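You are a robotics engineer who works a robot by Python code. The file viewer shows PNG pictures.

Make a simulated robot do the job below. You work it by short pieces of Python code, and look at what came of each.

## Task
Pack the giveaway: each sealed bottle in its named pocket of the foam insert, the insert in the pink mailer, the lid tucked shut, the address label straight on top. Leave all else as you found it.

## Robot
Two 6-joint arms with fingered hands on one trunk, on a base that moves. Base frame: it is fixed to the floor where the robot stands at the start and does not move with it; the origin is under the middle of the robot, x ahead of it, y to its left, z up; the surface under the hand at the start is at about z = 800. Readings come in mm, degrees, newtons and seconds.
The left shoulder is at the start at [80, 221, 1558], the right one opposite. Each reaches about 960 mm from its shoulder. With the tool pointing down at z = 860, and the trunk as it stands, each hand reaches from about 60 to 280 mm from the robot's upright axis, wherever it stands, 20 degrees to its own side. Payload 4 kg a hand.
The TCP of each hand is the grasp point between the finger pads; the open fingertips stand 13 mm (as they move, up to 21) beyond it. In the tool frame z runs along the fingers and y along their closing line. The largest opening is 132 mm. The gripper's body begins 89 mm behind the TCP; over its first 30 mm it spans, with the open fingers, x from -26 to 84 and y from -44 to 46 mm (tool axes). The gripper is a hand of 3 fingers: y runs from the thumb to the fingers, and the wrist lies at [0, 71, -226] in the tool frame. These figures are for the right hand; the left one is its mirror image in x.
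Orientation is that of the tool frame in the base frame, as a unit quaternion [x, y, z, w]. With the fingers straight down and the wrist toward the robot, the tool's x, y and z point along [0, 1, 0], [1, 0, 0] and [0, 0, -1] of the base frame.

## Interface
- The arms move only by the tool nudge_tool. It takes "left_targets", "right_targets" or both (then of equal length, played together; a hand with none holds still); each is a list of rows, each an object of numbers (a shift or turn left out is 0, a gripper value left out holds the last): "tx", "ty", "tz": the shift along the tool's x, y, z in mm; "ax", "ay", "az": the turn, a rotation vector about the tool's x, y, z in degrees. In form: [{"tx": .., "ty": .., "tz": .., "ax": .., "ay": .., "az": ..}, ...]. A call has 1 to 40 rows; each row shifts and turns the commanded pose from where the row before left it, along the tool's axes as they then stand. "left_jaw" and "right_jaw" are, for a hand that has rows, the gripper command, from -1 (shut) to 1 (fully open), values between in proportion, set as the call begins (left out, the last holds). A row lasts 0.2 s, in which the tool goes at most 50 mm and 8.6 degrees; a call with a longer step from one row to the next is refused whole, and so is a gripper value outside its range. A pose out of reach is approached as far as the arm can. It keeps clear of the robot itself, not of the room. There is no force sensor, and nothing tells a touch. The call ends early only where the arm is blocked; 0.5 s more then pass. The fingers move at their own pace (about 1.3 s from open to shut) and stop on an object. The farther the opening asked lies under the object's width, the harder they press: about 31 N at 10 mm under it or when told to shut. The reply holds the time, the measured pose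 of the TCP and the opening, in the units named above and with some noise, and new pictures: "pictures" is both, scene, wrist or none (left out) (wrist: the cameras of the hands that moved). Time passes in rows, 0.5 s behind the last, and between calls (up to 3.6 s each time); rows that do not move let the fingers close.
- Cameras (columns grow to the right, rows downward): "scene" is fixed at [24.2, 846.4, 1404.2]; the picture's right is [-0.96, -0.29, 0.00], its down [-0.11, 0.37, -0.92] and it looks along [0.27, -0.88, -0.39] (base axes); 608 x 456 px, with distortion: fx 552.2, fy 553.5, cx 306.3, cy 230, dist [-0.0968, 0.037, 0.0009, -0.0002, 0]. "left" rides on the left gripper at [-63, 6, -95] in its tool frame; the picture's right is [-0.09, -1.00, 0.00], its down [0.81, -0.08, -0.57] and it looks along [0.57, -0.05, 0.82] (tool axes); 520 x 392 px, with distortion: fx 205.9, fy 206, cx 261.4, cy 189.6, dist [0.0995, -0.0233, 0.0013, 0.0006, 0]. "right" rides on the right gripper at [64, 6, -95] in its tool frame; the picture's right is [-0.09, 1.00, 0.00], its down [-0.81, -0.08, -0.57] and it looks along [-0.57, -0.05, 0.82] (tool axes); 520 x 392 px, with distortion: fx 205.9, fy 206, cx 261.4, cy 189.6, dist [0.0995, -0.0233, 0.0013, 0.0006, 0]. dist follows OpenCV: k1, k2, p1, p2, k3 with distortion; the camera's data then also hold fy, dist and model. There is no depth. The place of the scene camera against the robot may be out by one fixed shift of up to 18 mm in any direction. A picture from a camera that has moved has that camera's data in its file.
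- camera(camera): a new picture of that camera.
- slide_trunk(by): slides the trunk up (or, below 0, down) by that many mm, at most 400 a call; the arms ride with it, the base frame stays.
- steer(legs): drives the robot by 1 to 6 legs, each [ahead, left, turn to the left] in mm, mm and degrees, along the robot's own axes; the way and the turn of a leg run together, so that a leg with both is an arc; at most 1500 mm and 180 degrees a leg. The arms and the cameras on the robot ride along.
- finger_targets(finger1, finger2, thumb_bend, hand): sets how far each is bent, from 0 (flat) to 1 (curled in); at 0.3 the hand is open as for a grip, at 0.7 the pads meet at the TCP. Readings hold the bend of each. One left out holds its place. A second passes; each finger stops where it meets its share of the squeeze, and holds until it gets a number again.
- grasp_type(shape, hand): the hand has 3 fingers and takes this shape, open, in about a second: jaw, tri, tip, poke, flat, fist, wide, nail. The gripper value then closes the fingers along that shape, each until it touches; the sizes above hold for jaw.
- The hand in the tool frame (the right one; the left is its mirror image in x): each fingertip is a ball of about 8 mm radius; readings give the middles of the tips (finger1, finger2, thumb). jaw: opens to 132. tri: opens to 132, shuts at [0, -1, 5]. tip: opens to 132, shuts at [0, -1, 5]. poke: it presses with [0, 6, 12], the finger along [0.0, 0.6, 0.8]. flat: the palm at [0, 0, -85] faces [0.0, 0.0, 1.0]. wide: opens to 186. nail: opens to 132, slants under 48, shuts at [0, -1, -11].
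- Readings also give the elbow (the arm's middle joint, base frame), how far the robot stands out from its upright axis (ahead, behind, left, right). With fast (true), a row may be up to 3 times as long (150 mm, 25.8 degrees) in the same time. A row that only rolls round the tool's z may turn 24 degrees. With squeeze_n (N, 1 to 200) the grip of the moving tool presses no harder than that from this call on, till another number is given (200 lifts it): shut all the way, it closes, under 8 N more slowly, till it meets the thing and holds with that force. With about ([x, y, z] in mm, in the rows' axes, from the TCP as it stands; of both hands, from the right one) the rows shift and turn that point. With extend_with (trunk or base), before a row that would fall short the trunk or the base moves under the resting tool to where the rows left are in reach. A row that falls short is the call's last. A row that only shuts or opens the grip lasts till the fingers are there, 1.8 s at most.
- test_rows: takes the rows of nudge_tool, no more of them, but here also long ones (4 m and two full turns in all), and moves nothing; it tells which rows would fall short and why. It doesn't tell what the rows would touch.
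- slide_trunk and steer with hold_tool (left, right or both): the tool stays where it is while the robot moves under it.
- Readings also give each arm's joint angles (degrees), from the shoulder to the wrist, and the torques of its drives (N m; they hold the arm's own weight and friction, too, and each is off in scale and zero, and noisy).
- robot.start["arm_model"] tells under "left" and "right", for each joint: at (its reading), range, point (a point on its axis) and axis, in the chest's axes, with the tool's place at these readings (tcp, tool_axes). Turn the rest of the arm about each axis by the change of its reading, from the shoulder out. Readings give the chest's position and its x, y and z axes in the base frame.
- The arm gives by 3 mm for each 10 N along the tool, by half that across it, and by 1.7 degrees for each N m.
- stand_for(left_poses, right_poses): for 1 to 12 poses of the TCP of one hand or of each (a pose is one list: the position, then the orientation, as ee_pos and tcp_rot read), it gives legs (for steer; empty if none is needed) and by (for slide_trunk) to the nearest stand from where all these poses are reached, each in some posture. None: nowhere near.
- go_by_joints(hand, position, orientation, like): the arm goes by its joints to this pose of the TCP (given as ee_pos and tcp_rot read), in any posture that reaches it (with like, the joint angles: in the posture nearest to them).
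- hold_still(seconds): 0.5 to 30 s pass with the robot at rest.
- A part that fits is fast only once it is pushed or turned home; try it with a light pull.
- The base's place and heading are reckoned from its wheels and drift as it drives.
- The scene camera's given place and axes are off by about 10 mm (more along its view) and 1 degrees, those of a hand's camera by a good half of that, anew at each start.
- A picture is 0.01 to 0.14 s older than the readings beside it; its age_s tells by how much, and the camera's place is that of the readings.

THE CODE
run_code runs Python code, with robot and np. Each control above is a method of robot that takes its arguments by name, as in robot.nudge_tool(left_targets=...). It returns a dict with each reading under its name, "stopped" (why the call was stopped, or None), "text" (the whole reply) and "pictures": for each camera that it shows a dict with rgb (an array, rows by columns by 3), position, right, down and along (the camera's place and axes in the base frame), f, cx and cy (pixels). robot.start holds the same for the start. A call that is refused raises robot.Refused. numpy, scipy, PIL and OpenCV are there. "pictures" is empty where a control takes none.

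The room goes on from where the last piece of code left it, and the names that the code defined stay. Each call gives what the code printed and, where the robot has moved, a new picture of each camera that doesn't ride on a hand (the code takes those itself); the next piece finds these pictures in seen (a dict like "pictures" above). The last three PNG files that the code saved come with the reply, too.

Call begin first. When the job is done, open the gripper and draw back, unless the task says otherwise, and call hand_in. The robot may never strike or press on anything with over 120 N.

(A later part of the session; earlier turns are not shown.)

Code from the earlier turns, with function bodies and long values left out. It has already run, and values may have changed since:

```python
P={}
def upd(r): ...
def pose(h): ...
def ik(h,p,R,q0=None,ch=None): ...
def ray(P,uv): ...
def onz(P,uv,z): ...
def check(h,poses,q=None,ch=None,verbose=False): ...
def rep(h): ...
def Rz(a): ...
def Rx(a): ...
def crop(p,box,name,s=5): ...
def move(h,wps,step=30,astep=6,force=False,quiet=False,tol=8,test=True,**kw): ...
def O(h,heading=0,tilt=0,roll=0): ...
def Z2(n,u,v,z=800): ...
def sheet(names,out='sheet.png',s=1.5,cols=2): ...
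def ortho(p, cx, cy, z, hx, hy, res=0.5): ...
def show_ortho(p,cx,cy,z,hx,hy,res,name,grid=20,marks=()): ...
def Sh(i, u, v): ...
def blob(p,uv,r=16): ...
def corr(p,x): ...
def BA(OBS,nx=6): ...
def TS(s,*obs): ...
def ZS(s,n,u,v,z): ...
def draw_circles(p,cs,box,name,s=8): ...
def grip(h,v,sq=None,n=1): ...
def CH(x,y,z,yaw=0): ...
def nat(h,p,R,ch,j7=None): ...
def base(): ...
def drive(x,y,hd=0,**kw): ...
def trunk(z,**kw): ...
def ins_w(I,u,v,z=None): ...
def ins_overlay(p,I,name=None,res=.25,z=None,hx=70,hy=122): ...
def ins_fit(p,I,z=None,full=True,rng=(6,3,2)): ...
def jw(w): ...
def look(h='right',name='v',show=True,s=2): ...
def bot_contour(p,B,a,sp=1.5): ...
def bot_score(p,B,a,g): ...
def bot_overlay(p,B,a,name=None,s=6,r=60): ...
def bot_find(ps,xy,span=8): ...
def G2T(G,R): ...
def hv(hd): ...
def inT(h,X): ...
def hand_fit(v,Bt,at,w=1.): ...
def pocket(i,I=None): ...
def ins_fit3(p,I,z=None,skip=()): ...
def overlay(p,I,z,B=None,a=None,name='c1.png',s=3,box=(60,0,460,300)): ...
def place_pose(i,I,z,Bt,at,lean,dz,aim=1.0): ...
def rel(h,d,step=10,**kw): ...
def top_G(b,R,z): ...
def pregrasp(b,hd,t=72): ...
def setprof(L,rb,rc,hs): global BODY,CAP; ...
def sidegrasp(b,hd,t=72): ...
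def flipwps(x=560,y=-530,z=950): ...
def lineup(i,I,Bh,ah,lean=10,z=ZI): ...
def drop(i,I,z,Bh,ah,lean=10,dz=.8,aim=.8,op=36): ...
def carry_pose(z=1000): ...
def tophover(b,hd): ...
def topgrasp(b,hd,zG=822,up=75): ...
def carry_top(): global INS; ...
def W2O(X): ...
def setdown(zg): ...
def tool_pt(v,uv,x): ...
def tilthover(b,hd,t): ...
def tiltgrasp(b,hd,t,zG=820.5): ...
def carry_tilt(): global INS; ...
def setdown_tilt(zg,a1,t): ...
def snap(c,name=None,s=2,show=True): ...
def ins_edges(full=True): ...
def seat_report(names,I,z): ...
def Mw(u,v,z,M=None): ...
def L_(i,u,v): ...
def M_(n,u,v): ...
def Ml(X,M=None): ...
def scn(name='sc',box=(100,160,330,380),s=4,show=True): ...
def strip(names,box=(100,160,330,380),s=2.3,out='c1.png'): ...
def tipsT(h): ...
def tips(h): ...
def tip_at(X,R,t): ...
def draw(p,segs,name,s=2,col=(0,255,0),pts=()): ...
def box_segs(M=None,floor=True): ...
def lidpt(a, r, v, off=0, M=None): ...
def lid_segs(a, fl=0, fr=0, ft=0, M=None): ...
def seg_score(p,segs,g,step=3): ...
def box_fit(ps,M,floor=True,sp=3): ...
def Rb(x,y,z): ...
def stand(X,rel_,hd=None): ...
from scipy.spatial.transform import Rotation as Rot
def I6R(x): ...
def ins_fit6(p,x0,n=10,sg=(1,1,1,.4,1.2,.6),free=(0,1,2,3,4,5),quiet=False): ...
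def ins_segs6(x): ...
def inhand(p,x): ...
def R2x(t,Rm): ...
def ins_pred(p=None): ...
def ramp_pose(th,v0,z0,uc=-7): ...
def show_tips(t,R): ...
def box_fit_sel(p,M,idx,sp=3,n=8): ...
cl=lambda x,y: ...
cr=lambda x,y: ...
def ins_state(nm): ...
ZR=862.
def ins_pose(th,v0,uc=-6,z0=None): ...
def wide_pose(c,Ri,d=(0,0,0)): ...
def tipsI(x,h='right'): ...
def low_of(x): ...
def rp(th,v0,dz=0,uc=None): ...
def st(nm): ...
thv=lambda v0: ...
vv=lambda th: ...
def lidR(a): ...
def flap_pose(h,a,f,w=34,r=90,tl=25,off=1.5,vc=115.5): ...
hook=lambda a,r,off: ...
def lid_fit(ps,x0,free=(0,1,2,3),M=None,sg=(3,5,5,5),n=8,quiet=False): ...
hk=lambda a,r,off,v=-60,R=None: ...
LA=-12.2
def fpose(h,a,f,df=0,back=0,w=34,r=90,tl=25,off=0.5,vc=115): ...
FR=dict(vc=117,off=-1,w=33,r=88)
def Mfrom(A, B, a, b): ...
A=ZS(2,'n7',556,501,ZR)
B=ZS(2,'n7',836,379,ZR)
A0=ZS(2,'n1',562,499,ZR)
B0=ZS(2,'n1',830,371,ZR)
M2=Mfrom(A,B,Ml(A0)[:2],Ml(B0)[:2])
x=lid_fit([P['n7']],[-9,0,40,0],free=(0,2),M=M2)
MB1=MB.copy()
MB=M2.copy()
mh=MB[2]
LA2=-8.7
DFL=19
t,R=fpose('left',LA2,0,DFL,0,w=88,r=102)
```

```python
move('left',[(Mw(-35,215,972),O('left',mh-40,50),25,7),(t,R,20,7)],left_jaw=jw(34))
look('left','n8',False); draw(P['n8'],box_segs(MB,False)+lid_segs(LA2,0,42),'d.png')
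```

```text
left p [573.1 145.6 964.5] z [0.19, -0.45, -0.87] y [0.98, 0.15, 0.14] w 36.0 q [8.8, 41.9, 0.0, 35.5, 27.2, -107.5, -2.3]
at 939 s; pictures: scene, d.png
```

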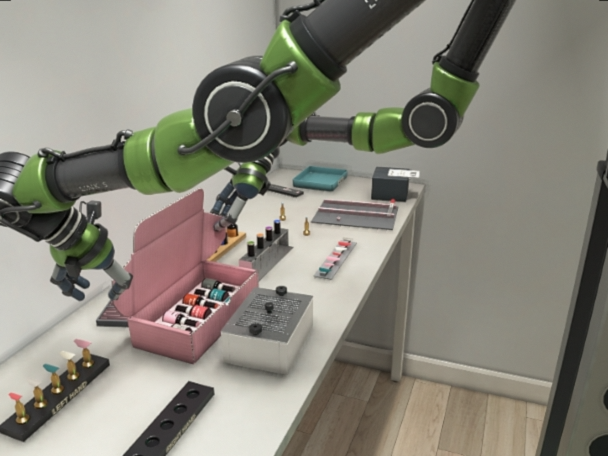

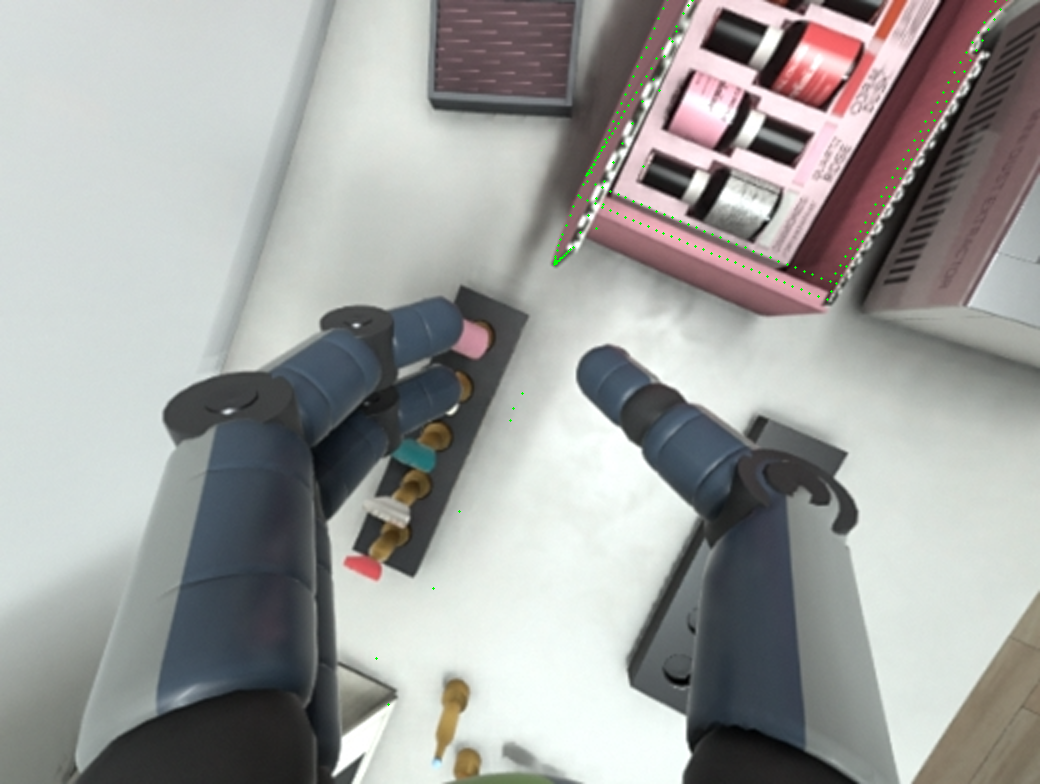

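```python
FL=dict(vc=116.5,off=0,w=33,r=88)
t,R=fpose('left',LA2,0,DFL,0,**FL)
move('left',[(t,R,10)])
print(grip('left',jw(12),sq=4,n=2),grip('left',-1,sq=12,n=3))
look('left','n9',False)
wp=[]
for k,f in enumerate((7.5,15,22.5,30,37.5,45)):
    s=(k+1)/6; MBs=MB; 
    wp.append((*fpose('left',LA2+(LA-LA2)*s,f,DFL+(10-DFL)*s,0,**FL),10,4))
move('left',wp)
look('left','n10',False); snap('right','n11',show=False)
print(tipsT('left').round(1).tolist())
sheet(['n9','n10','n11'])
```

```text
left p [563.1  91.7 953.3] z [0.19, -0.44, -0.88] y [0.98, 0.14, 0.15] w 36.0 q [3.6, 40.6, 0.0, 35.9, 29.2, -104.3, 1.6]
11.1 2.3
left p [535.2  90.2 948.2] z [0.48, -0.33, -0.81] y [0.7, 0.7, 0.12] w 1.6 q [3.9, 16.8, 0.0, 71.3, 45.5, -90.0, 34.0]
[[-11.9, 5.0, 3.8], [11.3, 10.2, 4.7], [0.2, -8.2, 3.0]]
at 948 s; pictures: scene, sheet.png
```

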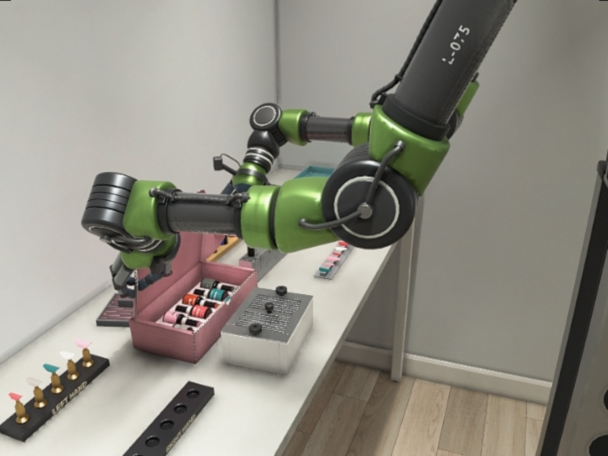

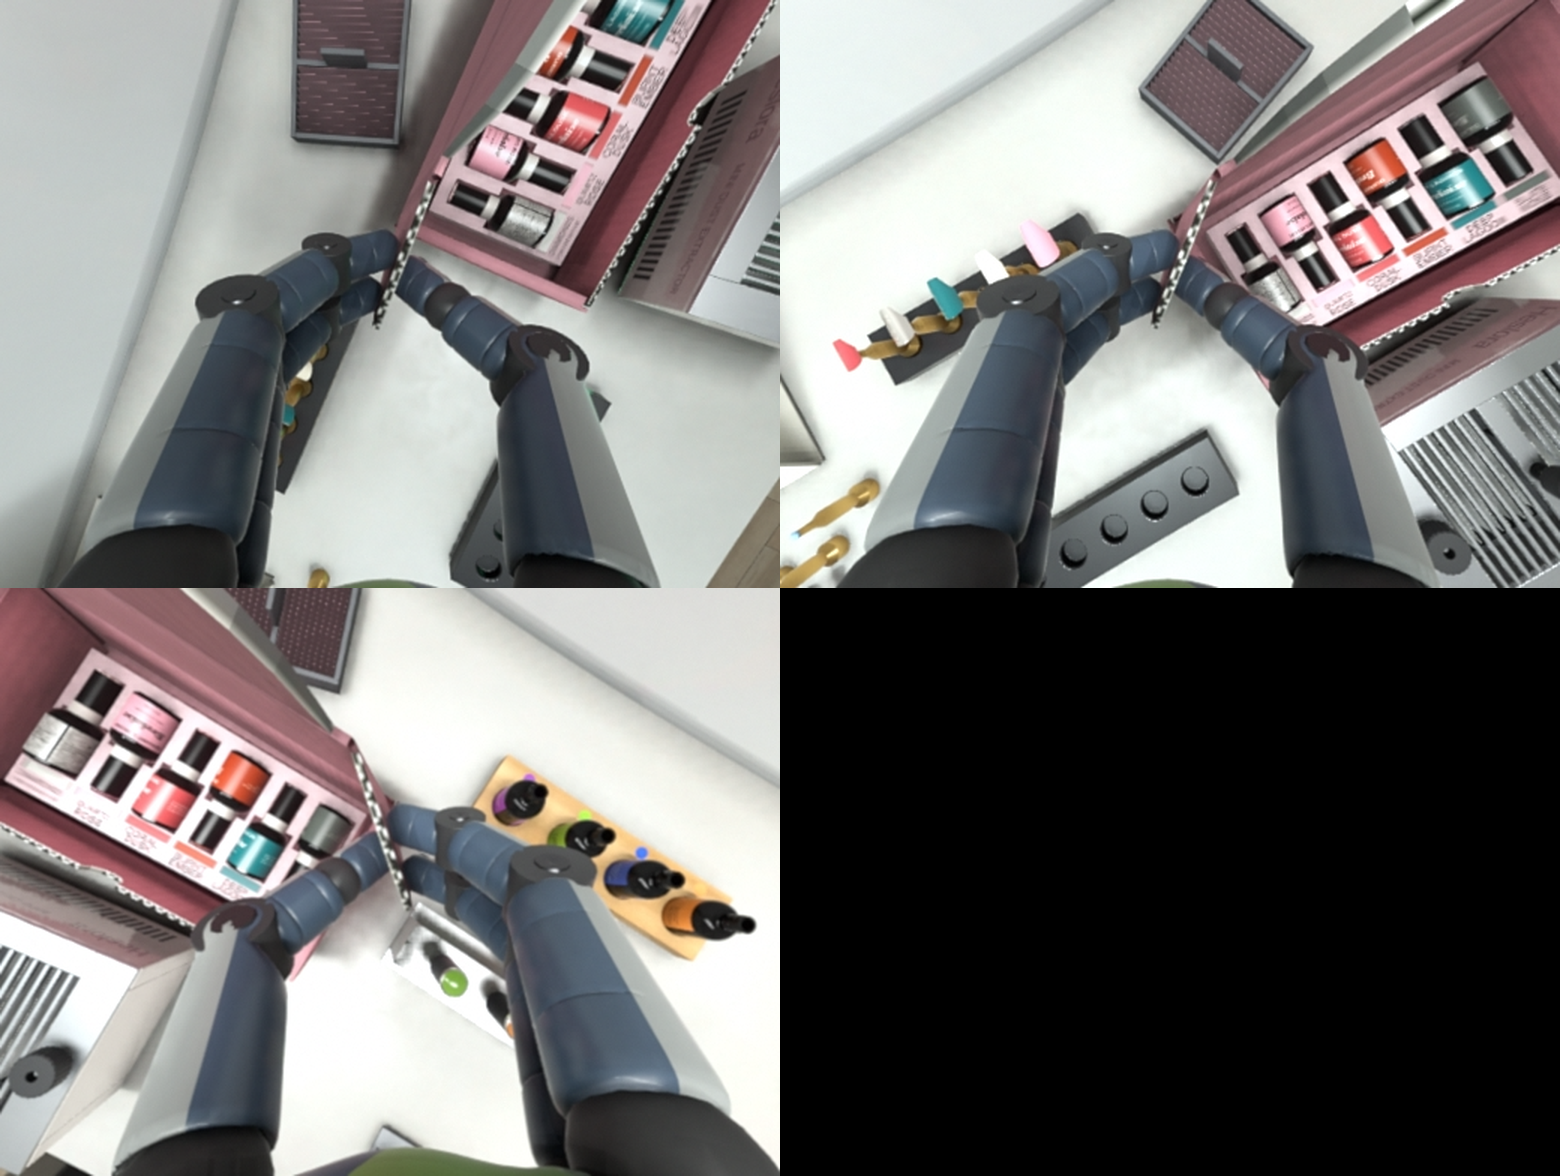

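```python
MB=MB1.copy(); mh=MB[2]
def move2(WL,WR,step=10,astep=4,test=True,**kw):
    pl,Rl=pose('left'); pr,Rr=pose('right'); rl=[];rr=[];ql=[];qr=[]
    for (a,A),(b_,B) in zip(WL,WR):
        n=max(1,int(np.ceil(max(np.linalg.norm(a-pl)/step,np.linalg.norm(b_-pr)/step,np.degrees(Rot.from_matrix(A@Rl.T).magnitude())/astep,np.degrees(Rot.from_matrix(B@Rr.T).magnitude())/astep))))
        for (p0,R0,p1,R1,rows,qs) in ((pl,Rl,a,A,rl,ql),(pr,Rr,b_,B,rr,qr)):
            rv=Rot.from_matrix(R0.T@R1).as_rotvec(); pp,RR=p0,R0
            for k in range(1,n+1):
                pk=p0+(p1-p0)*k/n; Rk=R0@Rot.from_rotvec(rv*k/n).as_matrix()
                d=RR.T@(pk-pp); w=np.degrees(Rot.from_matrix(RR.T@Rk).as_rotvec())
                rows.append(dict(zip(('tx','ty','tz','ax','ay','az'),map(float,np.r_[d,w])))); qs.append((pk,Rk)); pp,RR=pk,Rk
        pl,Rl,pr,Rr=a,A,b_,B
    for h,qs in (('left',ql),('right',qr)):
        w,j,q=check(h,qs)
        if w>3 or j>35: print('NOT MOVED',h,w,j,q); raise RuntimeError('ik')
    assert len(rl)<=40,len(rl)
    if test:
        t=robot.test_rows(left_targets=rl,right_targets=rr)
        if 'short' in t['text'] or 'every row is in reach' not in t['text']: print('NOT MOVED',t['text']); raise RuntimeError('test')
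    r=upd(robot.nudge_tool(left_targets=rl,right_targets=rr,**kw))
    if r['stopped'] or 'short' in r['text']: print('STOPPED',r['stopped'],r['text'][:600]); raise RuntimeError('stopped')
    rep('left');rep('right'); print('err',(pose('left')[0]-pl).round(1),(pose('right')[0]-pr).round(1))
fs=(52.5,60,67.5,75,82.5,90)
move2([fpose('left',LA,f,10,0,**FL) for f in fs],[fpose('right',LA,f,10,0,**FR) for f in fs])
look('left','n12',False); snap('right','n13',show=False)
print(tipsT('left').round(1).tolist(),tipsT('right').round(1).tolist())
sheet(['n12','n13'])
```

```text
left p [516.7  64.8 943.6] z [0.6, -0.03, -0.8] y [-0.01, 1.0, -0.04] w 2.5 q [-7.8, 3.9, 0.0, 84.7, 41.3, -49.4, 77.5]
right p [ 481.9 -165.8  945.9] z [0.58, -0.17, -0.8] y [-0.32, -0.95, -0.03] w 0.5 q [-6.8, 3.9, 0.0, 85.1, 40.8, -50.1, 77.5]
err [-2.   0.5 -1.2] [ 1.  -0.4  1.3]
[[-12.2, 5.7, 2.5], [11.6, 8.9, 4.3], [0.2, -8.2, 3.0]] [[12.1, 5.9, 5.0], [-12.3, 7.5, 5.2], [0.0, -8.2, 3.0]]
at 952 s; pictures: scene, sheet.png
```

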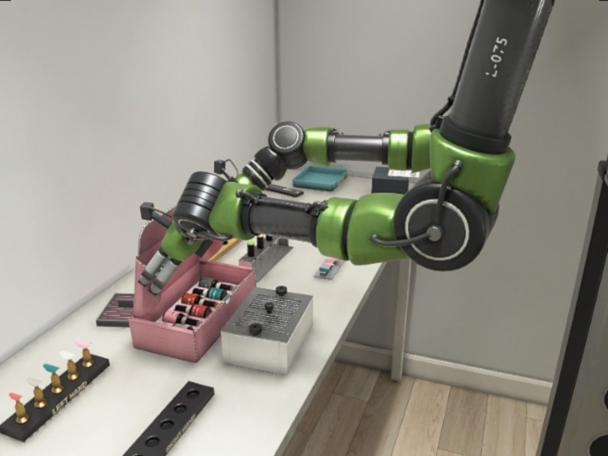

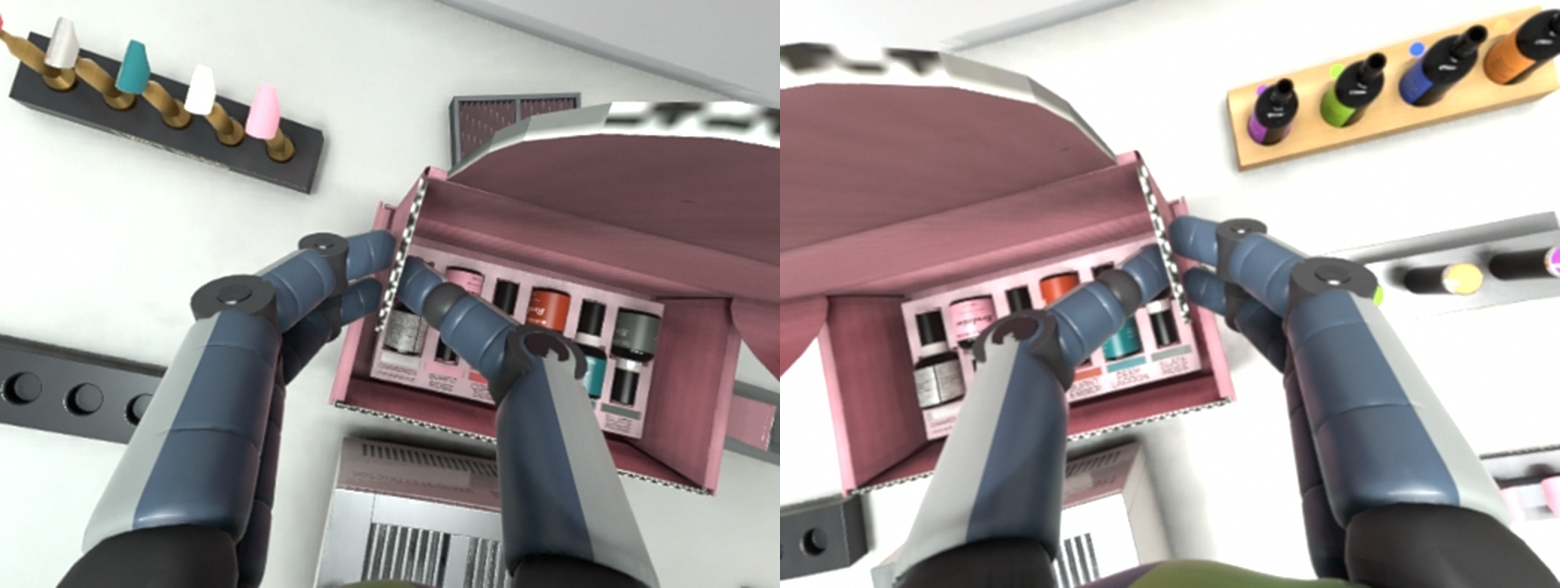

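```python
fs=((98,9),(106,7),(113,5))
move2([fpose('left',LA,f,d,0,**FL) for f,d in fs],[fpose('right',LA,f,d,0,**FR) for f,d in fs])
look('left','n14',False); snap('right','n15',show=False)
fs=((104,2),(95,0))
move2([fpose('left',LA,f,d,0,**FL) for f,d in fs],[fpose('right',LA,f,d,0,**FR) for f,d in fs])
upd(robot.nudge_tool(left_targets=[{}]*3,right_targets=[{}]*3,left_jaw=float(jw(26)),right_jaw=float(jw(26))))
look('left','n16',False); snap('right','n17',show=False)
sheet(['n14','n15','n16','n17'])
```

```text
left p [519.9  51.6 944.4] z [0.58, 0.11, -0.81] y [-0.32, 0.94, -0.1] w 2.5 q [-15.0, 4.6, 0.0, 83.6, 22.1, -34.6, 108.6]
right p [ 486.6 -152.9  945.2] z [0.52, -0.28, -0.81] y [-0.59, -0.8, -0.1] w 1.3 q [-13.7, 3.8, 0.0, 84.6, 23.5, -35.1, 107.0]
err [ 0.6  1.  -1. ] [ 0.8 -0.4  0. ]
left p [521.1  61.  943.6] z [0.6, -0.06, -0.8] y [0.07, 1.0, -0.02] w 2.1 q [-6.9, 5.1, 0.0, 83.6, 43.2, -53.1, 72.9]
right p [ 481.6 -163.8  945.2] z [0.59, -0.14, -0.8] y [-0.25, -0.97, -0.02] w 1.4 q [-5.7, 4.3, 0.0, 84.9, 42.9, -54.0, 72.7]
err [ 2.7 -0.6 -1.2] [ 0.2 -1.1  0.6]
at 960 s; pictures: scene, sheet.png
```

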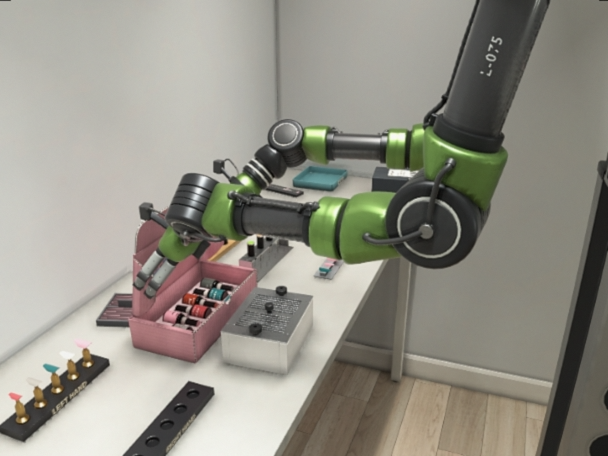

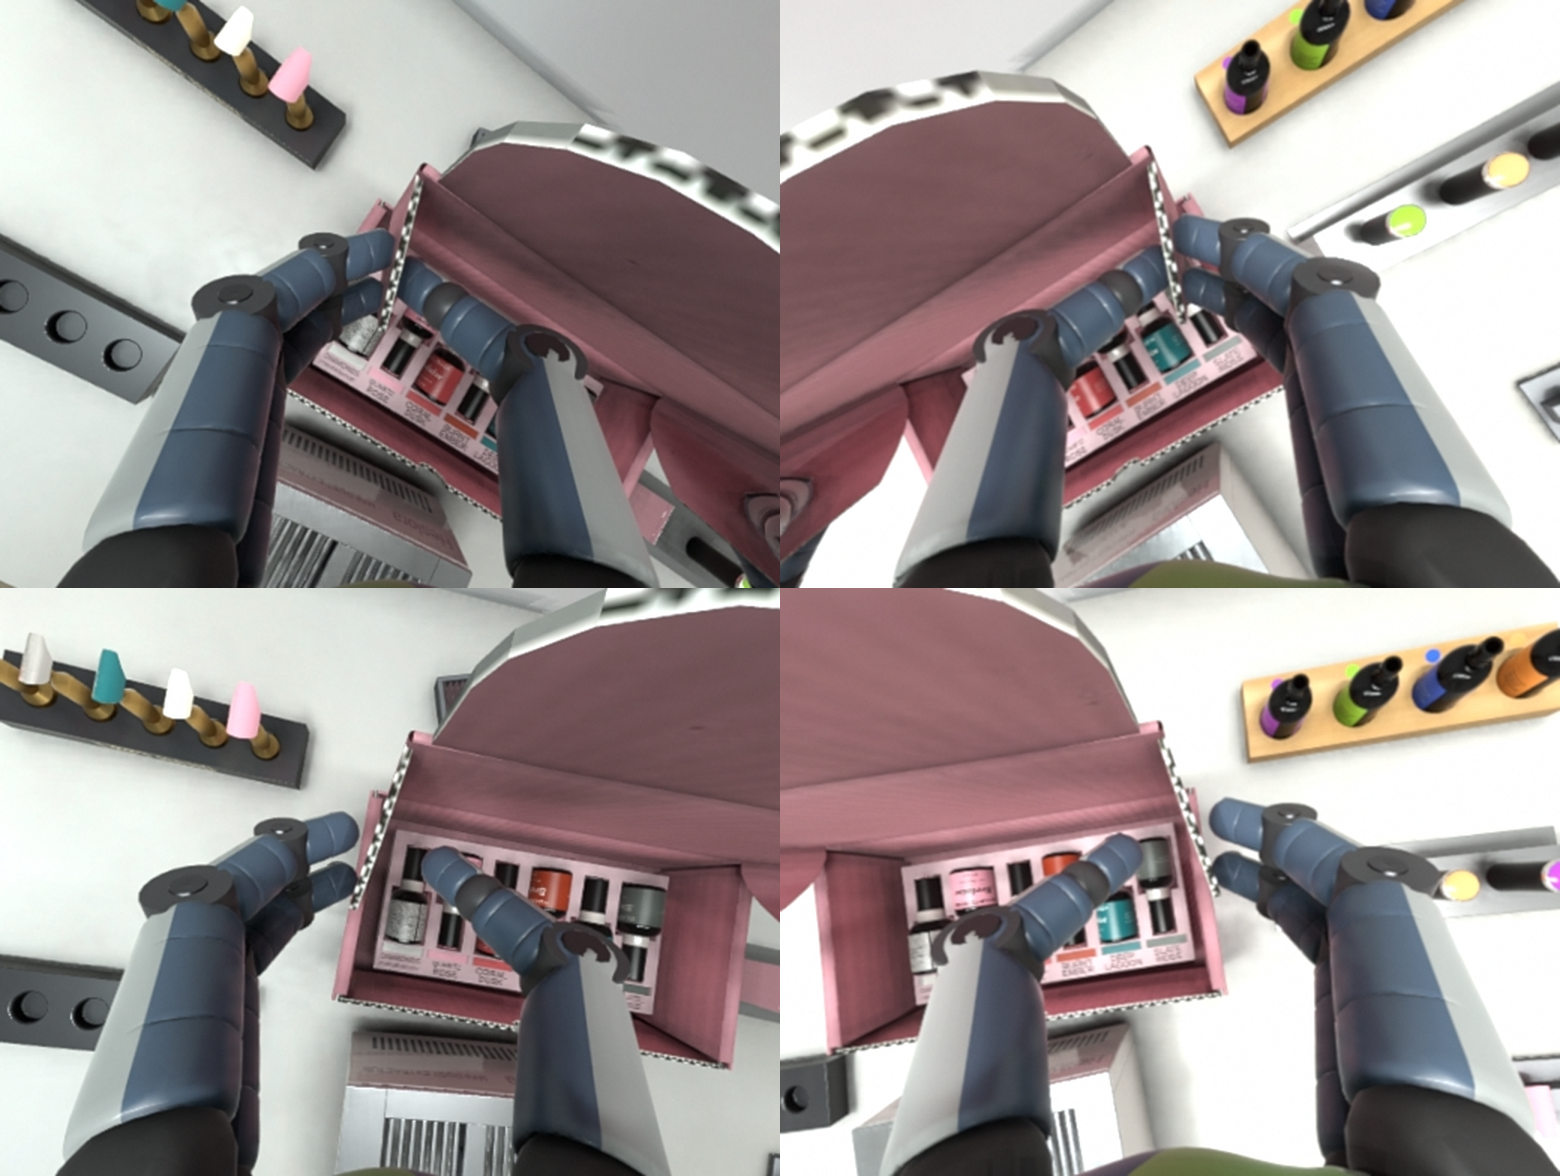

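```python
def onr(p,uv,r,a):
    o,d=ray(p,uv); L=lidR(a); c=lidpt(a,r,0); n=L[:,2]; s=((c-o)@n)/(d@n); return L.T@(o+s*d-c)
s15=lambda x,y:((x+.5)/1.5-.5,(y+.5)/1.5-.5)
def fang(nm,c,e,a=LA):
    A=onr(P[nm],c,117.5,a); B=onr(P[nm],e,102,a); d=B-A; sg=np.sign(A[1])
    print(nm,A.round(1),B.round(1),'len %.1f fold %.1f'%(np.hypot(d[0],d[1]),np.degrees(np.arctan2(-d[0],sg*d[1]))))
fang('n14',s15(422,176),s15(382,333)); fang('n15',s15(1153-780,168),s15(1183-780,321))
fang('n16',s15(408,752-588),s15(353,908-588)); fang('n17',s15(1162-780,742-588),s15(1217-780,896-588))
upd(robot.nudge_tool(left_targets=[{}]*3,right_targets=[{}]*3,left_jaw=float(jw(46)),right_jaw=float(jw(46))))
look('left','n18',False); snap('right','n19',show=False)
sheet(['n18','n19'])
```

```text
n14 [  0.4 115.1  -0. ] [-49.8  96.3   0. ] len 53.6 fold 110.5
n15 [  -4.1 -115.     0. ] [-48.8 -96.5  -0. ] len 48.3 fold 112.5
n16 [  2.2 114.9  -0. ] [-48.5 123.4   0. ] len 51.5 fold 80.4
n17 [  -0.4 -116.6   -0. ] [ -50.2 -126.3    0. ] len 50.8 fold 79.0
at 962 s; pictures: scene, sheet.png
```

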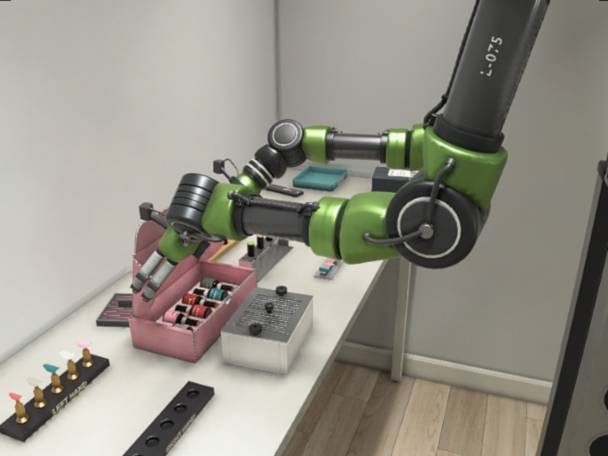

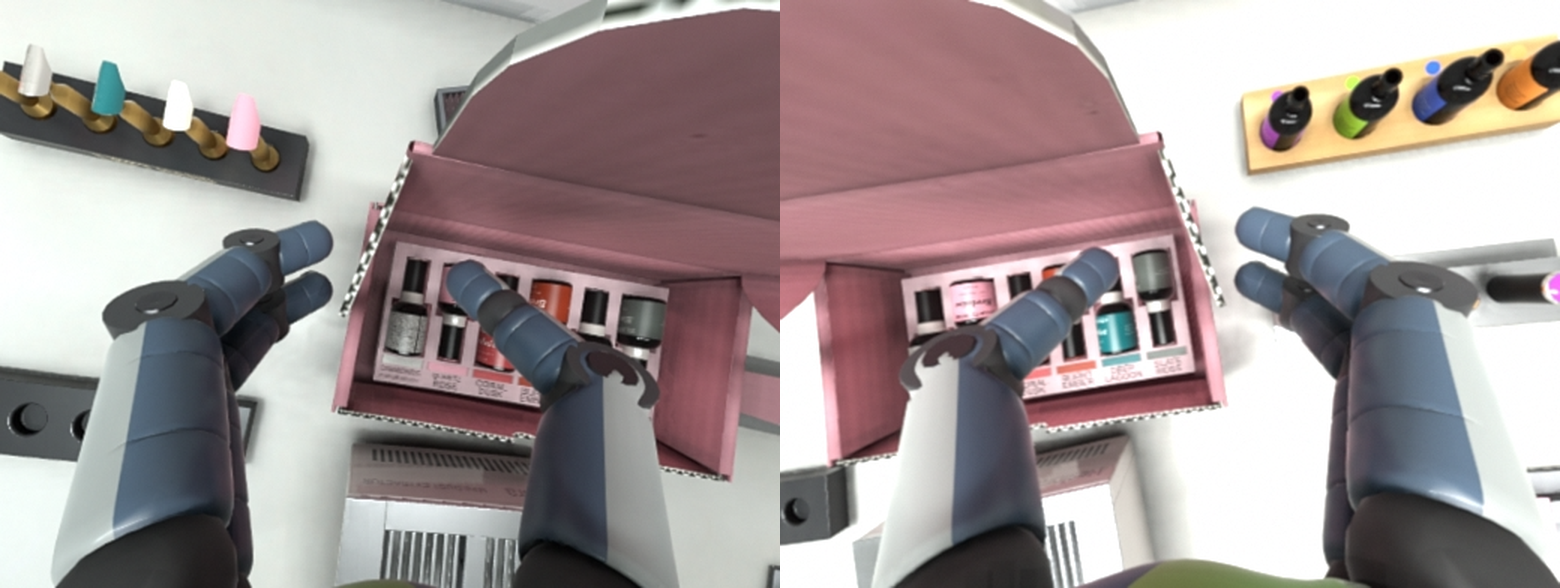

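```python
fang('n18',s15(408,164),s15(343,316)); fang('n19',s15(1162-780,154),s15(1221-780,304))
FL=dict(vc=115.5,off=0.5,w=35,r=88); FR=dict(vc=116,off=-.5,w=35,r=88)
move2([fpose('left',LA,77,8,0,**FL)],[fpose('right',LA,77,8,0,**FR)],step=5)
upd(robot.nudge_tool(left_targets=[{}]*2,right_targets=[{}]*2,left_jaw=float(jw(12)),right_jaw=float(jw(12)),squeeze_n=4))
upd(robot.nudge_tool(left_targets=[{}]*3,right_targets=[{}]*3,left_jaw=-1,right_jaw=-1,squeeze_n=12))
fs=((86,6),(95,4),(104,0),(113,-5),(121,-10),(128,-15),(135,-19))
move2([fpose('left',LA,f,d,0,**FL) for f,d in fs],[fpose('right',LA,f,d,0,**FR) for f,d in fs])
look('left','n20',False); snap('right','n21',show=False)
fs=((124,-14),(112,-8),(100,-4),(94,-2))
move2([fpose('left',LA,f,d,0,**FL) for f,d in fs],[fpose('right',LA,f,d,0,**FR) for f,d in fs])
upd(robot.nudge_tool(left_targets=[{}]*3,right_targets=[{}]*3,left_jaw=float(jw(34)),right_jaw=float(jw(34))))
look('left','n22',False); snap('right','n23',show=False)
sheet(['n20','n21','n22','n23'])
```

```text
n18 [  2.2 114.7  -0. ] [-47.6 126.9   0. ] len 51.3 fold 76.3
n19 [  -0.4 -116.5    0. ] [ -49.  -127.8   -0. ] len 49.9 fold 77.0
left p [520.2  72.6 944.3] z [0.59, -0.14, -0.79] y [0.24, 0.97, 0.02] w 46.2 q [-3.0, 6.1, 0.0, 82.7, 46.9, -62.9, 61.0]
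right p [ 480.3 -173.4  945.6] z [0.6, -0.06, -0.8] y [-0.07, -1.0, 0.01] w 45.2 q [-1.8, 5.6, 0.0, 83.6, 46.9, -63.7, 60.9]
err [ 0.9  0.9 -0.4] [ 1.2 -0.8  1.2]
left p [522.6  38.5 945.9] z [0.59, 0.1, -0.8] y [-0.29, 0.95, -0.09] w 0.3 q [-16.0, 5.6, 0.0, 82.6, 22.1, -35.0, 107.7]
right p [ 492.  -143.7  947.3] z [0.53, -0.28, -0.8] y [-0.57, -0.82, -0.09] w 0.0 q [-14.6, 4.8, 0.0, 83.8, 23.9, -35.7, 105.7]
err [-0.6  1.5 -0.8] [-1.7 -2.9  0.8]
left p [517.3  59.8 944.2] z [0.59, -0.09, -0.8] y [0.13, 0.99, -0.02] w 0.3 q [-6.2, 5.2, 0.0, 83.4, 44.7, -56.1, 69.2]
right p [ 480.7 -160.4  944.6] z [0.59, -0.11, -0.8] y [-0.19, -0.98, -0.01] w 0.6 q [-5.1, 4.8, 0.0, 84.3, 44.3, -56.8, 69.2]
err [ 0.5 -1.6 -0.3] [0.7 1.6 0.3]
at 975 s; pictures: scene, sheet.png
```

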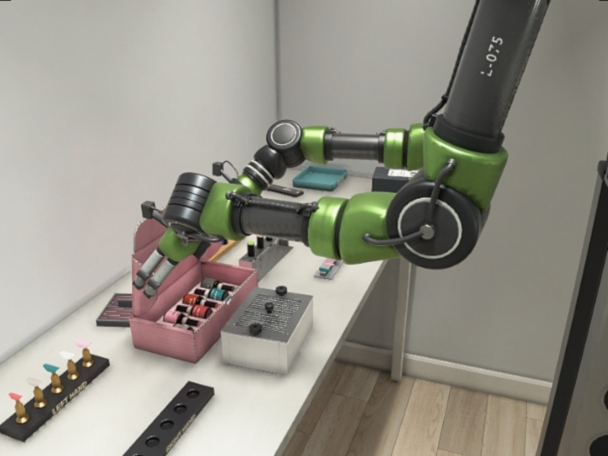

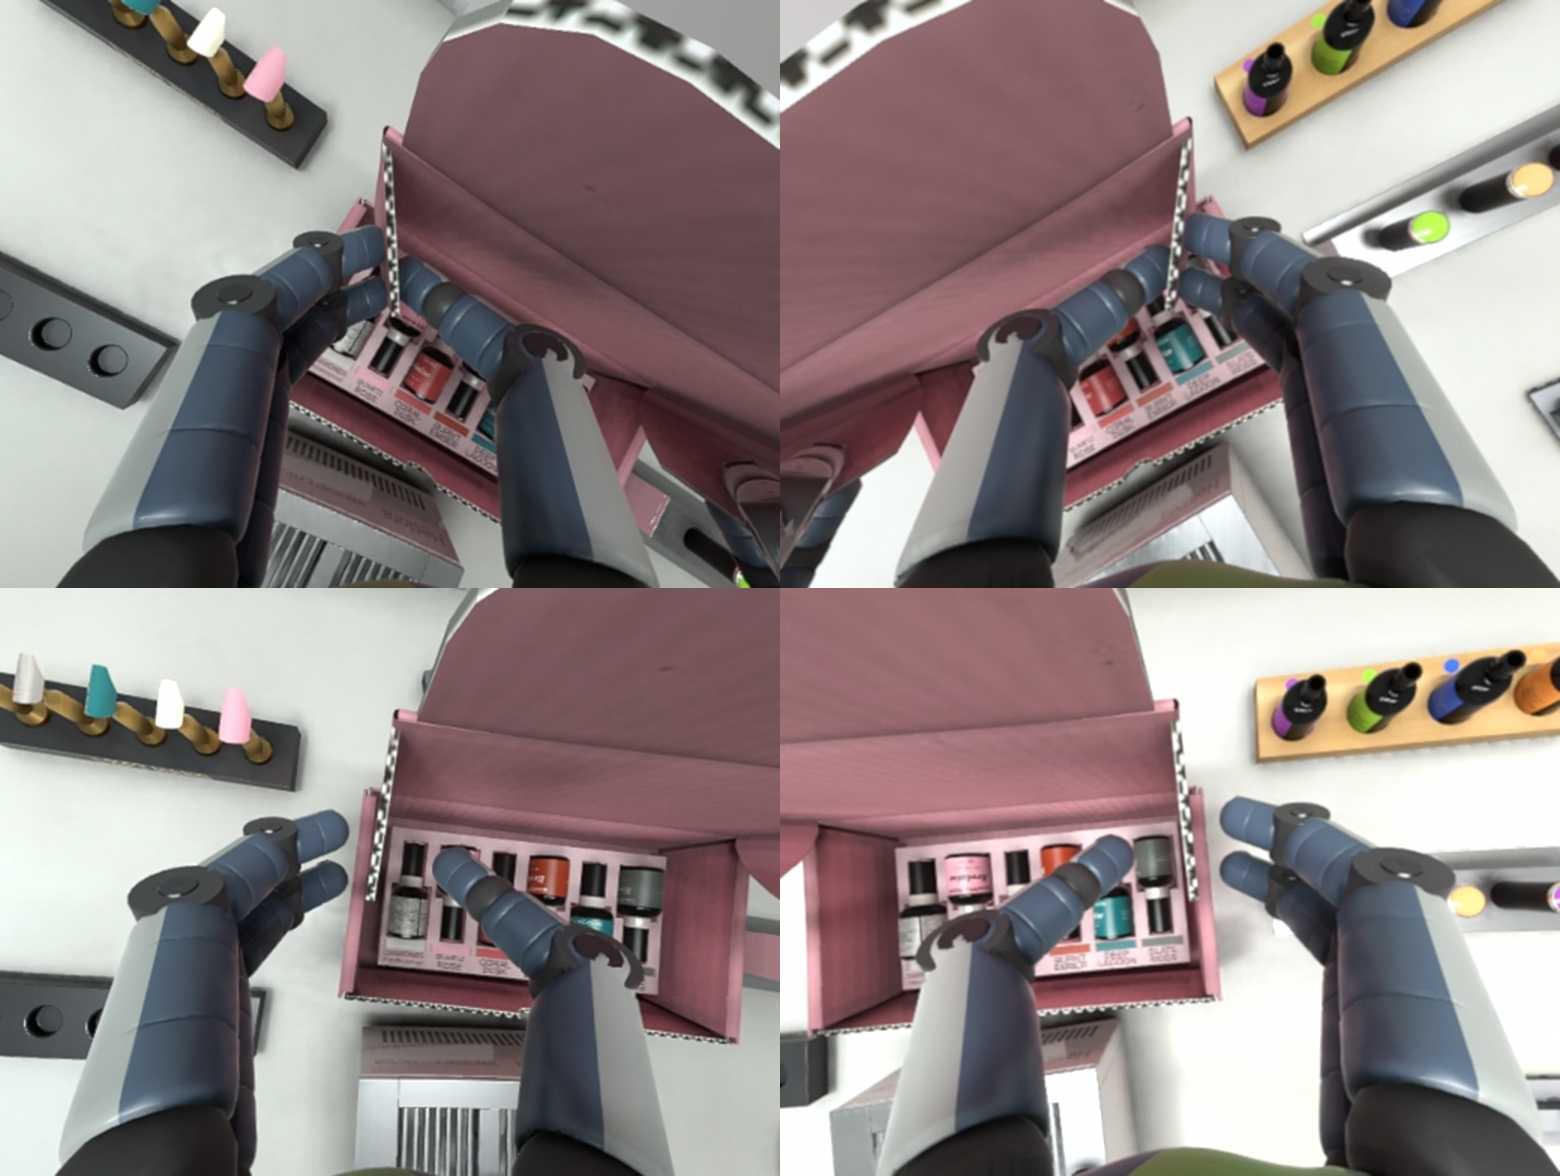

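```python
for a in (-12.2,-10):
    fang('n20',s15(387,146),s15(394,316),a); fang('n21',s15(1187-780,138),s15(1168-780,308),a)
    fang('n22',s15(395,727-588),s15(372,901-588),a); fang('n23',s15(1176-780,718-588),s15(1187-780,892-588),a)
crop(P['n22'],(200,60,320,290),'c1.png',4); crop(P['n23'],(200,60,320,290),'c2.png',4)
for nm,uv in (('n22',(339,997-588)),('n22',(739,1043-588)),('n23',(1222-780,997-588)),('n23',(808-780,1037-588))): print(Ml(onz(P[nm],s15(*uv),ZR)))
```

```text
n20 [  6.4 113.7   0. ] [-37.7  83.9   0. ] len 53.3 fold 124.1
n21 [   3.8 -115.7   -0. ] [-37.9 -83.7   0. ] len 52.6 fold 127.5
n22 [  6.5 114.8  -0. ] [-47.9 115.9   0. ] len 54.4 fold 88.8
n23 [   2.2 -117.2    0. ] [ -48.8 -115.2   -0. ] len 51.0 fold 92.2
n20 [  1.9 113.8   0. ] [-41.3  84.1  -0. ] len 52.4 fold 124.4
n21 [  -0.7 -115.7   -0. ] [-41.5 -83.9  -0. ] len 51.7 fold 127.9
n22 [  2.  114.8   0. ] [-51.3 116.    0. ] len 53.4 fold 88.8
n23 [  -2.3 -117.2   -0. ] [ -52.2 -115.2   -0. ] len 50.0 fold 92.2
[-71.1 128.9 862. ]
[ -75.1 -127.2  862. ]
[ -74.4 -128.5  862. ]
[-74.  128.8 862. ]
at 975 s; pictures: c1.png, c2.png
```

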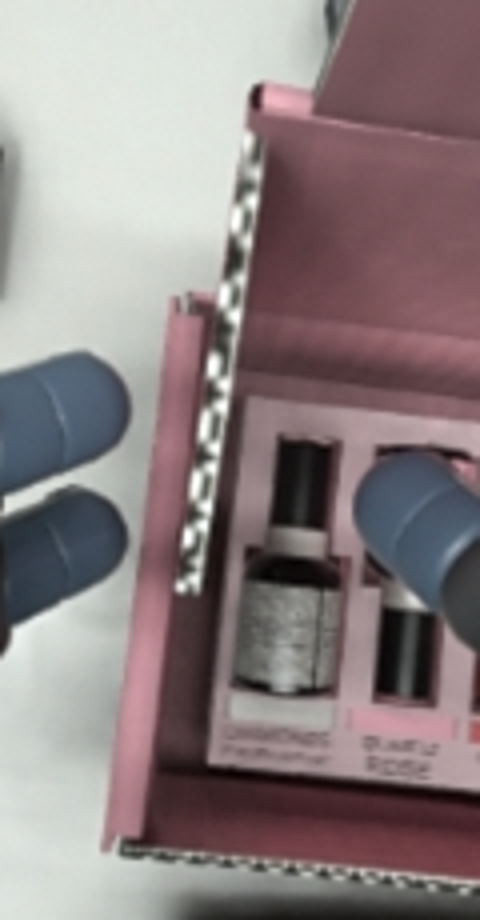

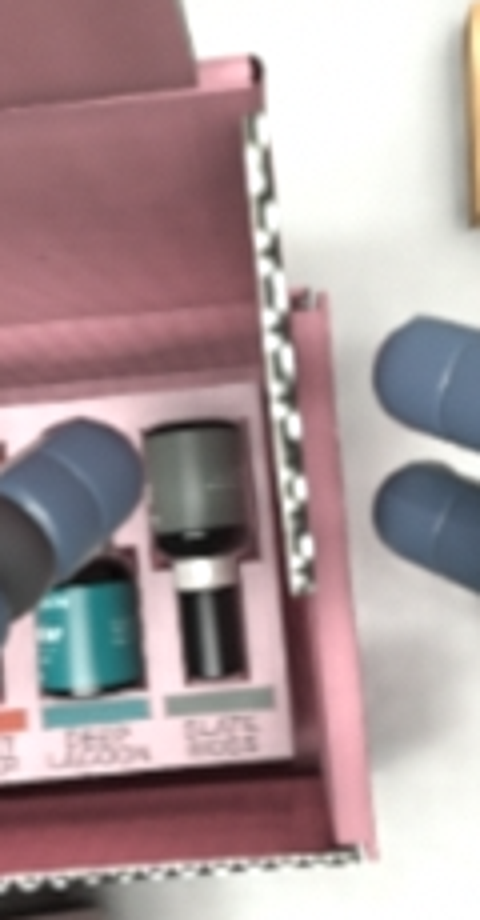

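```python
move2([fpose('left',LA,90,2,0,**FL)],[fpose('right',LA,92,0,0,**FR)],step=5)
upd(robot.nudge_tool(left_targets=[{}]*2,right_targets=[{}]*2,left_jaw=float(jw(12)),right_jaw=float(jw(12)),squeeze_n=4))
upd(robot.nudge_tool(left_targets=[{}]*3,right_targets=[{}]*3,left_jaw=-1,right_jaw=-1,squeeze_n=12))
fl=((100,0),(110,-4),(120,-9),(130,-15),(139,-21)); fr=((99,0),(107,-2),(115,-6),(122,-10),(128,-14))
move2([fpose('left',LA,f,d,0,**FL) for f,d in fl],[fpose('right',LA,f,d,0,**FR) for f,d in fr])
look('left','n24',False); snap('right','n25',show=False)
fs=((122,-12),(112,-8),(100,-4),(94,-2))
move2([fpose('left',LA,f,d,0,**FL) for f,d in fs],[fpose('right',LA,f,d,0,**FR) for f,d in fs])
upd(robot.nudge_tool(left_targets=[{}]*3,right_targets=[{}]*3,left_jaw=float(jw(34)),right_jaw=float(jw(34))))
look('left','n26',False); snap('right','n27',show=False)
sheet(['n24','n25','n26','n27'])
```

```text
left p [516.5  66.1 942.3] z [0.6, -0.08, -0.8] y [0.13, 0.99, -0.0] w 34.1 q [-5.8, 4.7, 0.0, 84.0, 44.2, -56.1, 69.0]
right p [ 480.4 -162.5  943.5] z [0.59, -0.11, -0.8] y [-0.19, -0.98, -0.01] w 34.6 q [-4.8, 4.8, 0.0, 83.9, 44.8, -56.4, 68.6]
err [-0.6  2.3 -2.2] [ 0.6  0.7 -0.8]
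left p [525.2  35.6 946.3] z [0.58, 0.11, -0.81] y [-0.32, 0.94, -0.1] w 0.3 q [-16.7, 6.2, 0.0, 82.2, 19.6, -34.1, 111.8]
right p [ 489.9 -146.1  946.6] z [0.54, -0.26, -0.8] y [-0.54, -0.84, -0.09] w 0.0 q [-13.4, 4.2, 0.0, 84.2, 27.7, -36.8, 100.6]
err [ 0.6  0.6 -0.8] [-0.5 -2.5  0.7]
left p [515.4  60.6 944.8] z [0.6, -0.09, -0.79] y [0.13, 0.99, -0.01] w 0.6 q [-6.2, 4.5, 0.0, 84.2, 44.7, -55.5, 69.1]
right p [ 481.2 -160.1  946. ] z [0.59, -0.11, -0.8] y [-0.19, -0.98, -0.01] w 0.0 q [-5.1, 4.8, 0.0, 84.6, 44.1, -57.4, 69.6]
err [-1.4 -0.8  0.3] [1.2 1.9 1.7]
at 987 s; pictures: scene, sheet.png
```

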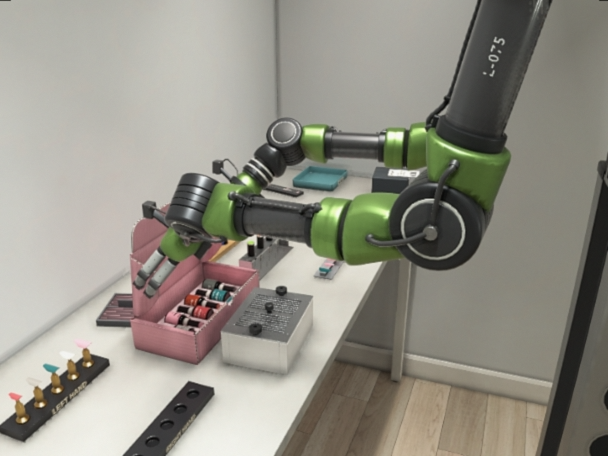

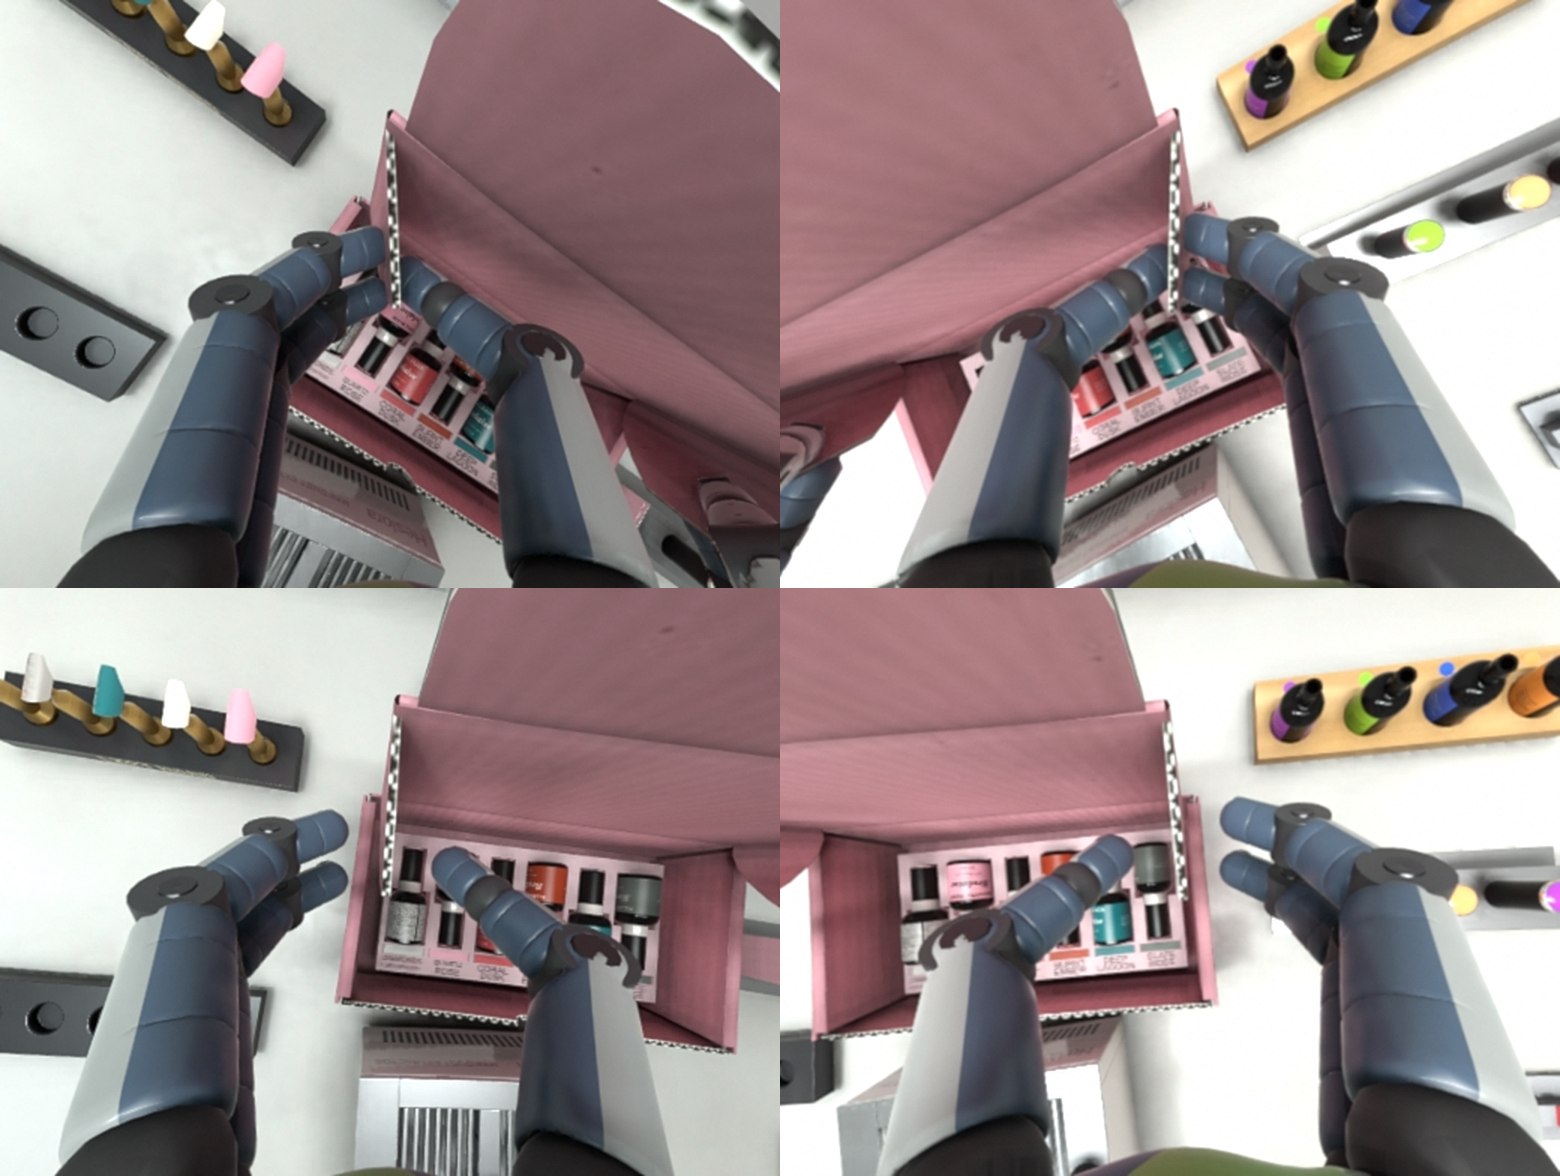

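```python
fang('n26',s15(396,713-588),s15(385,895-588),-8); fang('n27',s15(1167-780,722-588),s15(1182-780,899-588),-8)
pl,Rl=pose('left'); pr,Rr=pose('right'); dd=Rz(mh)@np.array([-55,0,22])
move2([(pl+dd,Rl),(Mw(-75,170,985),O('left',mh-30,72))],[(pr+dd,Rr),(Mw(-75,-170,985),O('right',mh+30,72))],step=15,astep=6)
upd(robot.nudge_tool(left_targets=[{}],right_targets=[{}],left_jaw=1,right_jaw=1))
look('right','m2',False); snap('left','m3',show=False)
M2=np.r_[Mw(-10,1,0)[:2],mh]
draw(P['m2'],box_segs(M2,False)+lid_segs(-4,94,92,M=M2),'d.png'); draw(P['m3'],box_segs(M2,False)+lid_segs(-4,94,92,M=M2),'d2.png')
```

```text
n26 [  0.1 116.7  -0. ] [-54.1 113.1  -0. ] len 54.3 fold 93.8
n27 [  -5.5 -114.8    0. ] [ -58.2 -113.3   -0. ] len 52.7 fold 91.7
left p [444.7 131.4 985.3] z [0.73, -0.6, -0.31] y [0.63, 0.77, 0.0] w 33.9 q [19.9, -4.4, 0.0, 82.6, 76.0, -88.8, 0.0]
right p [ 392.  -206.3  985.2] z [0.89, 0.34, -0.3] y [0.36, -0.93, 0.0] w 33.9 q [21.4, -4.0, 0.0, 82.0, 76.2, -89.9, -0.8]
err [1.3 0.5 0.3] [ 2.3 -1.5  0.2]
at 992 s; pictures: scene, d.png, d2.png
```

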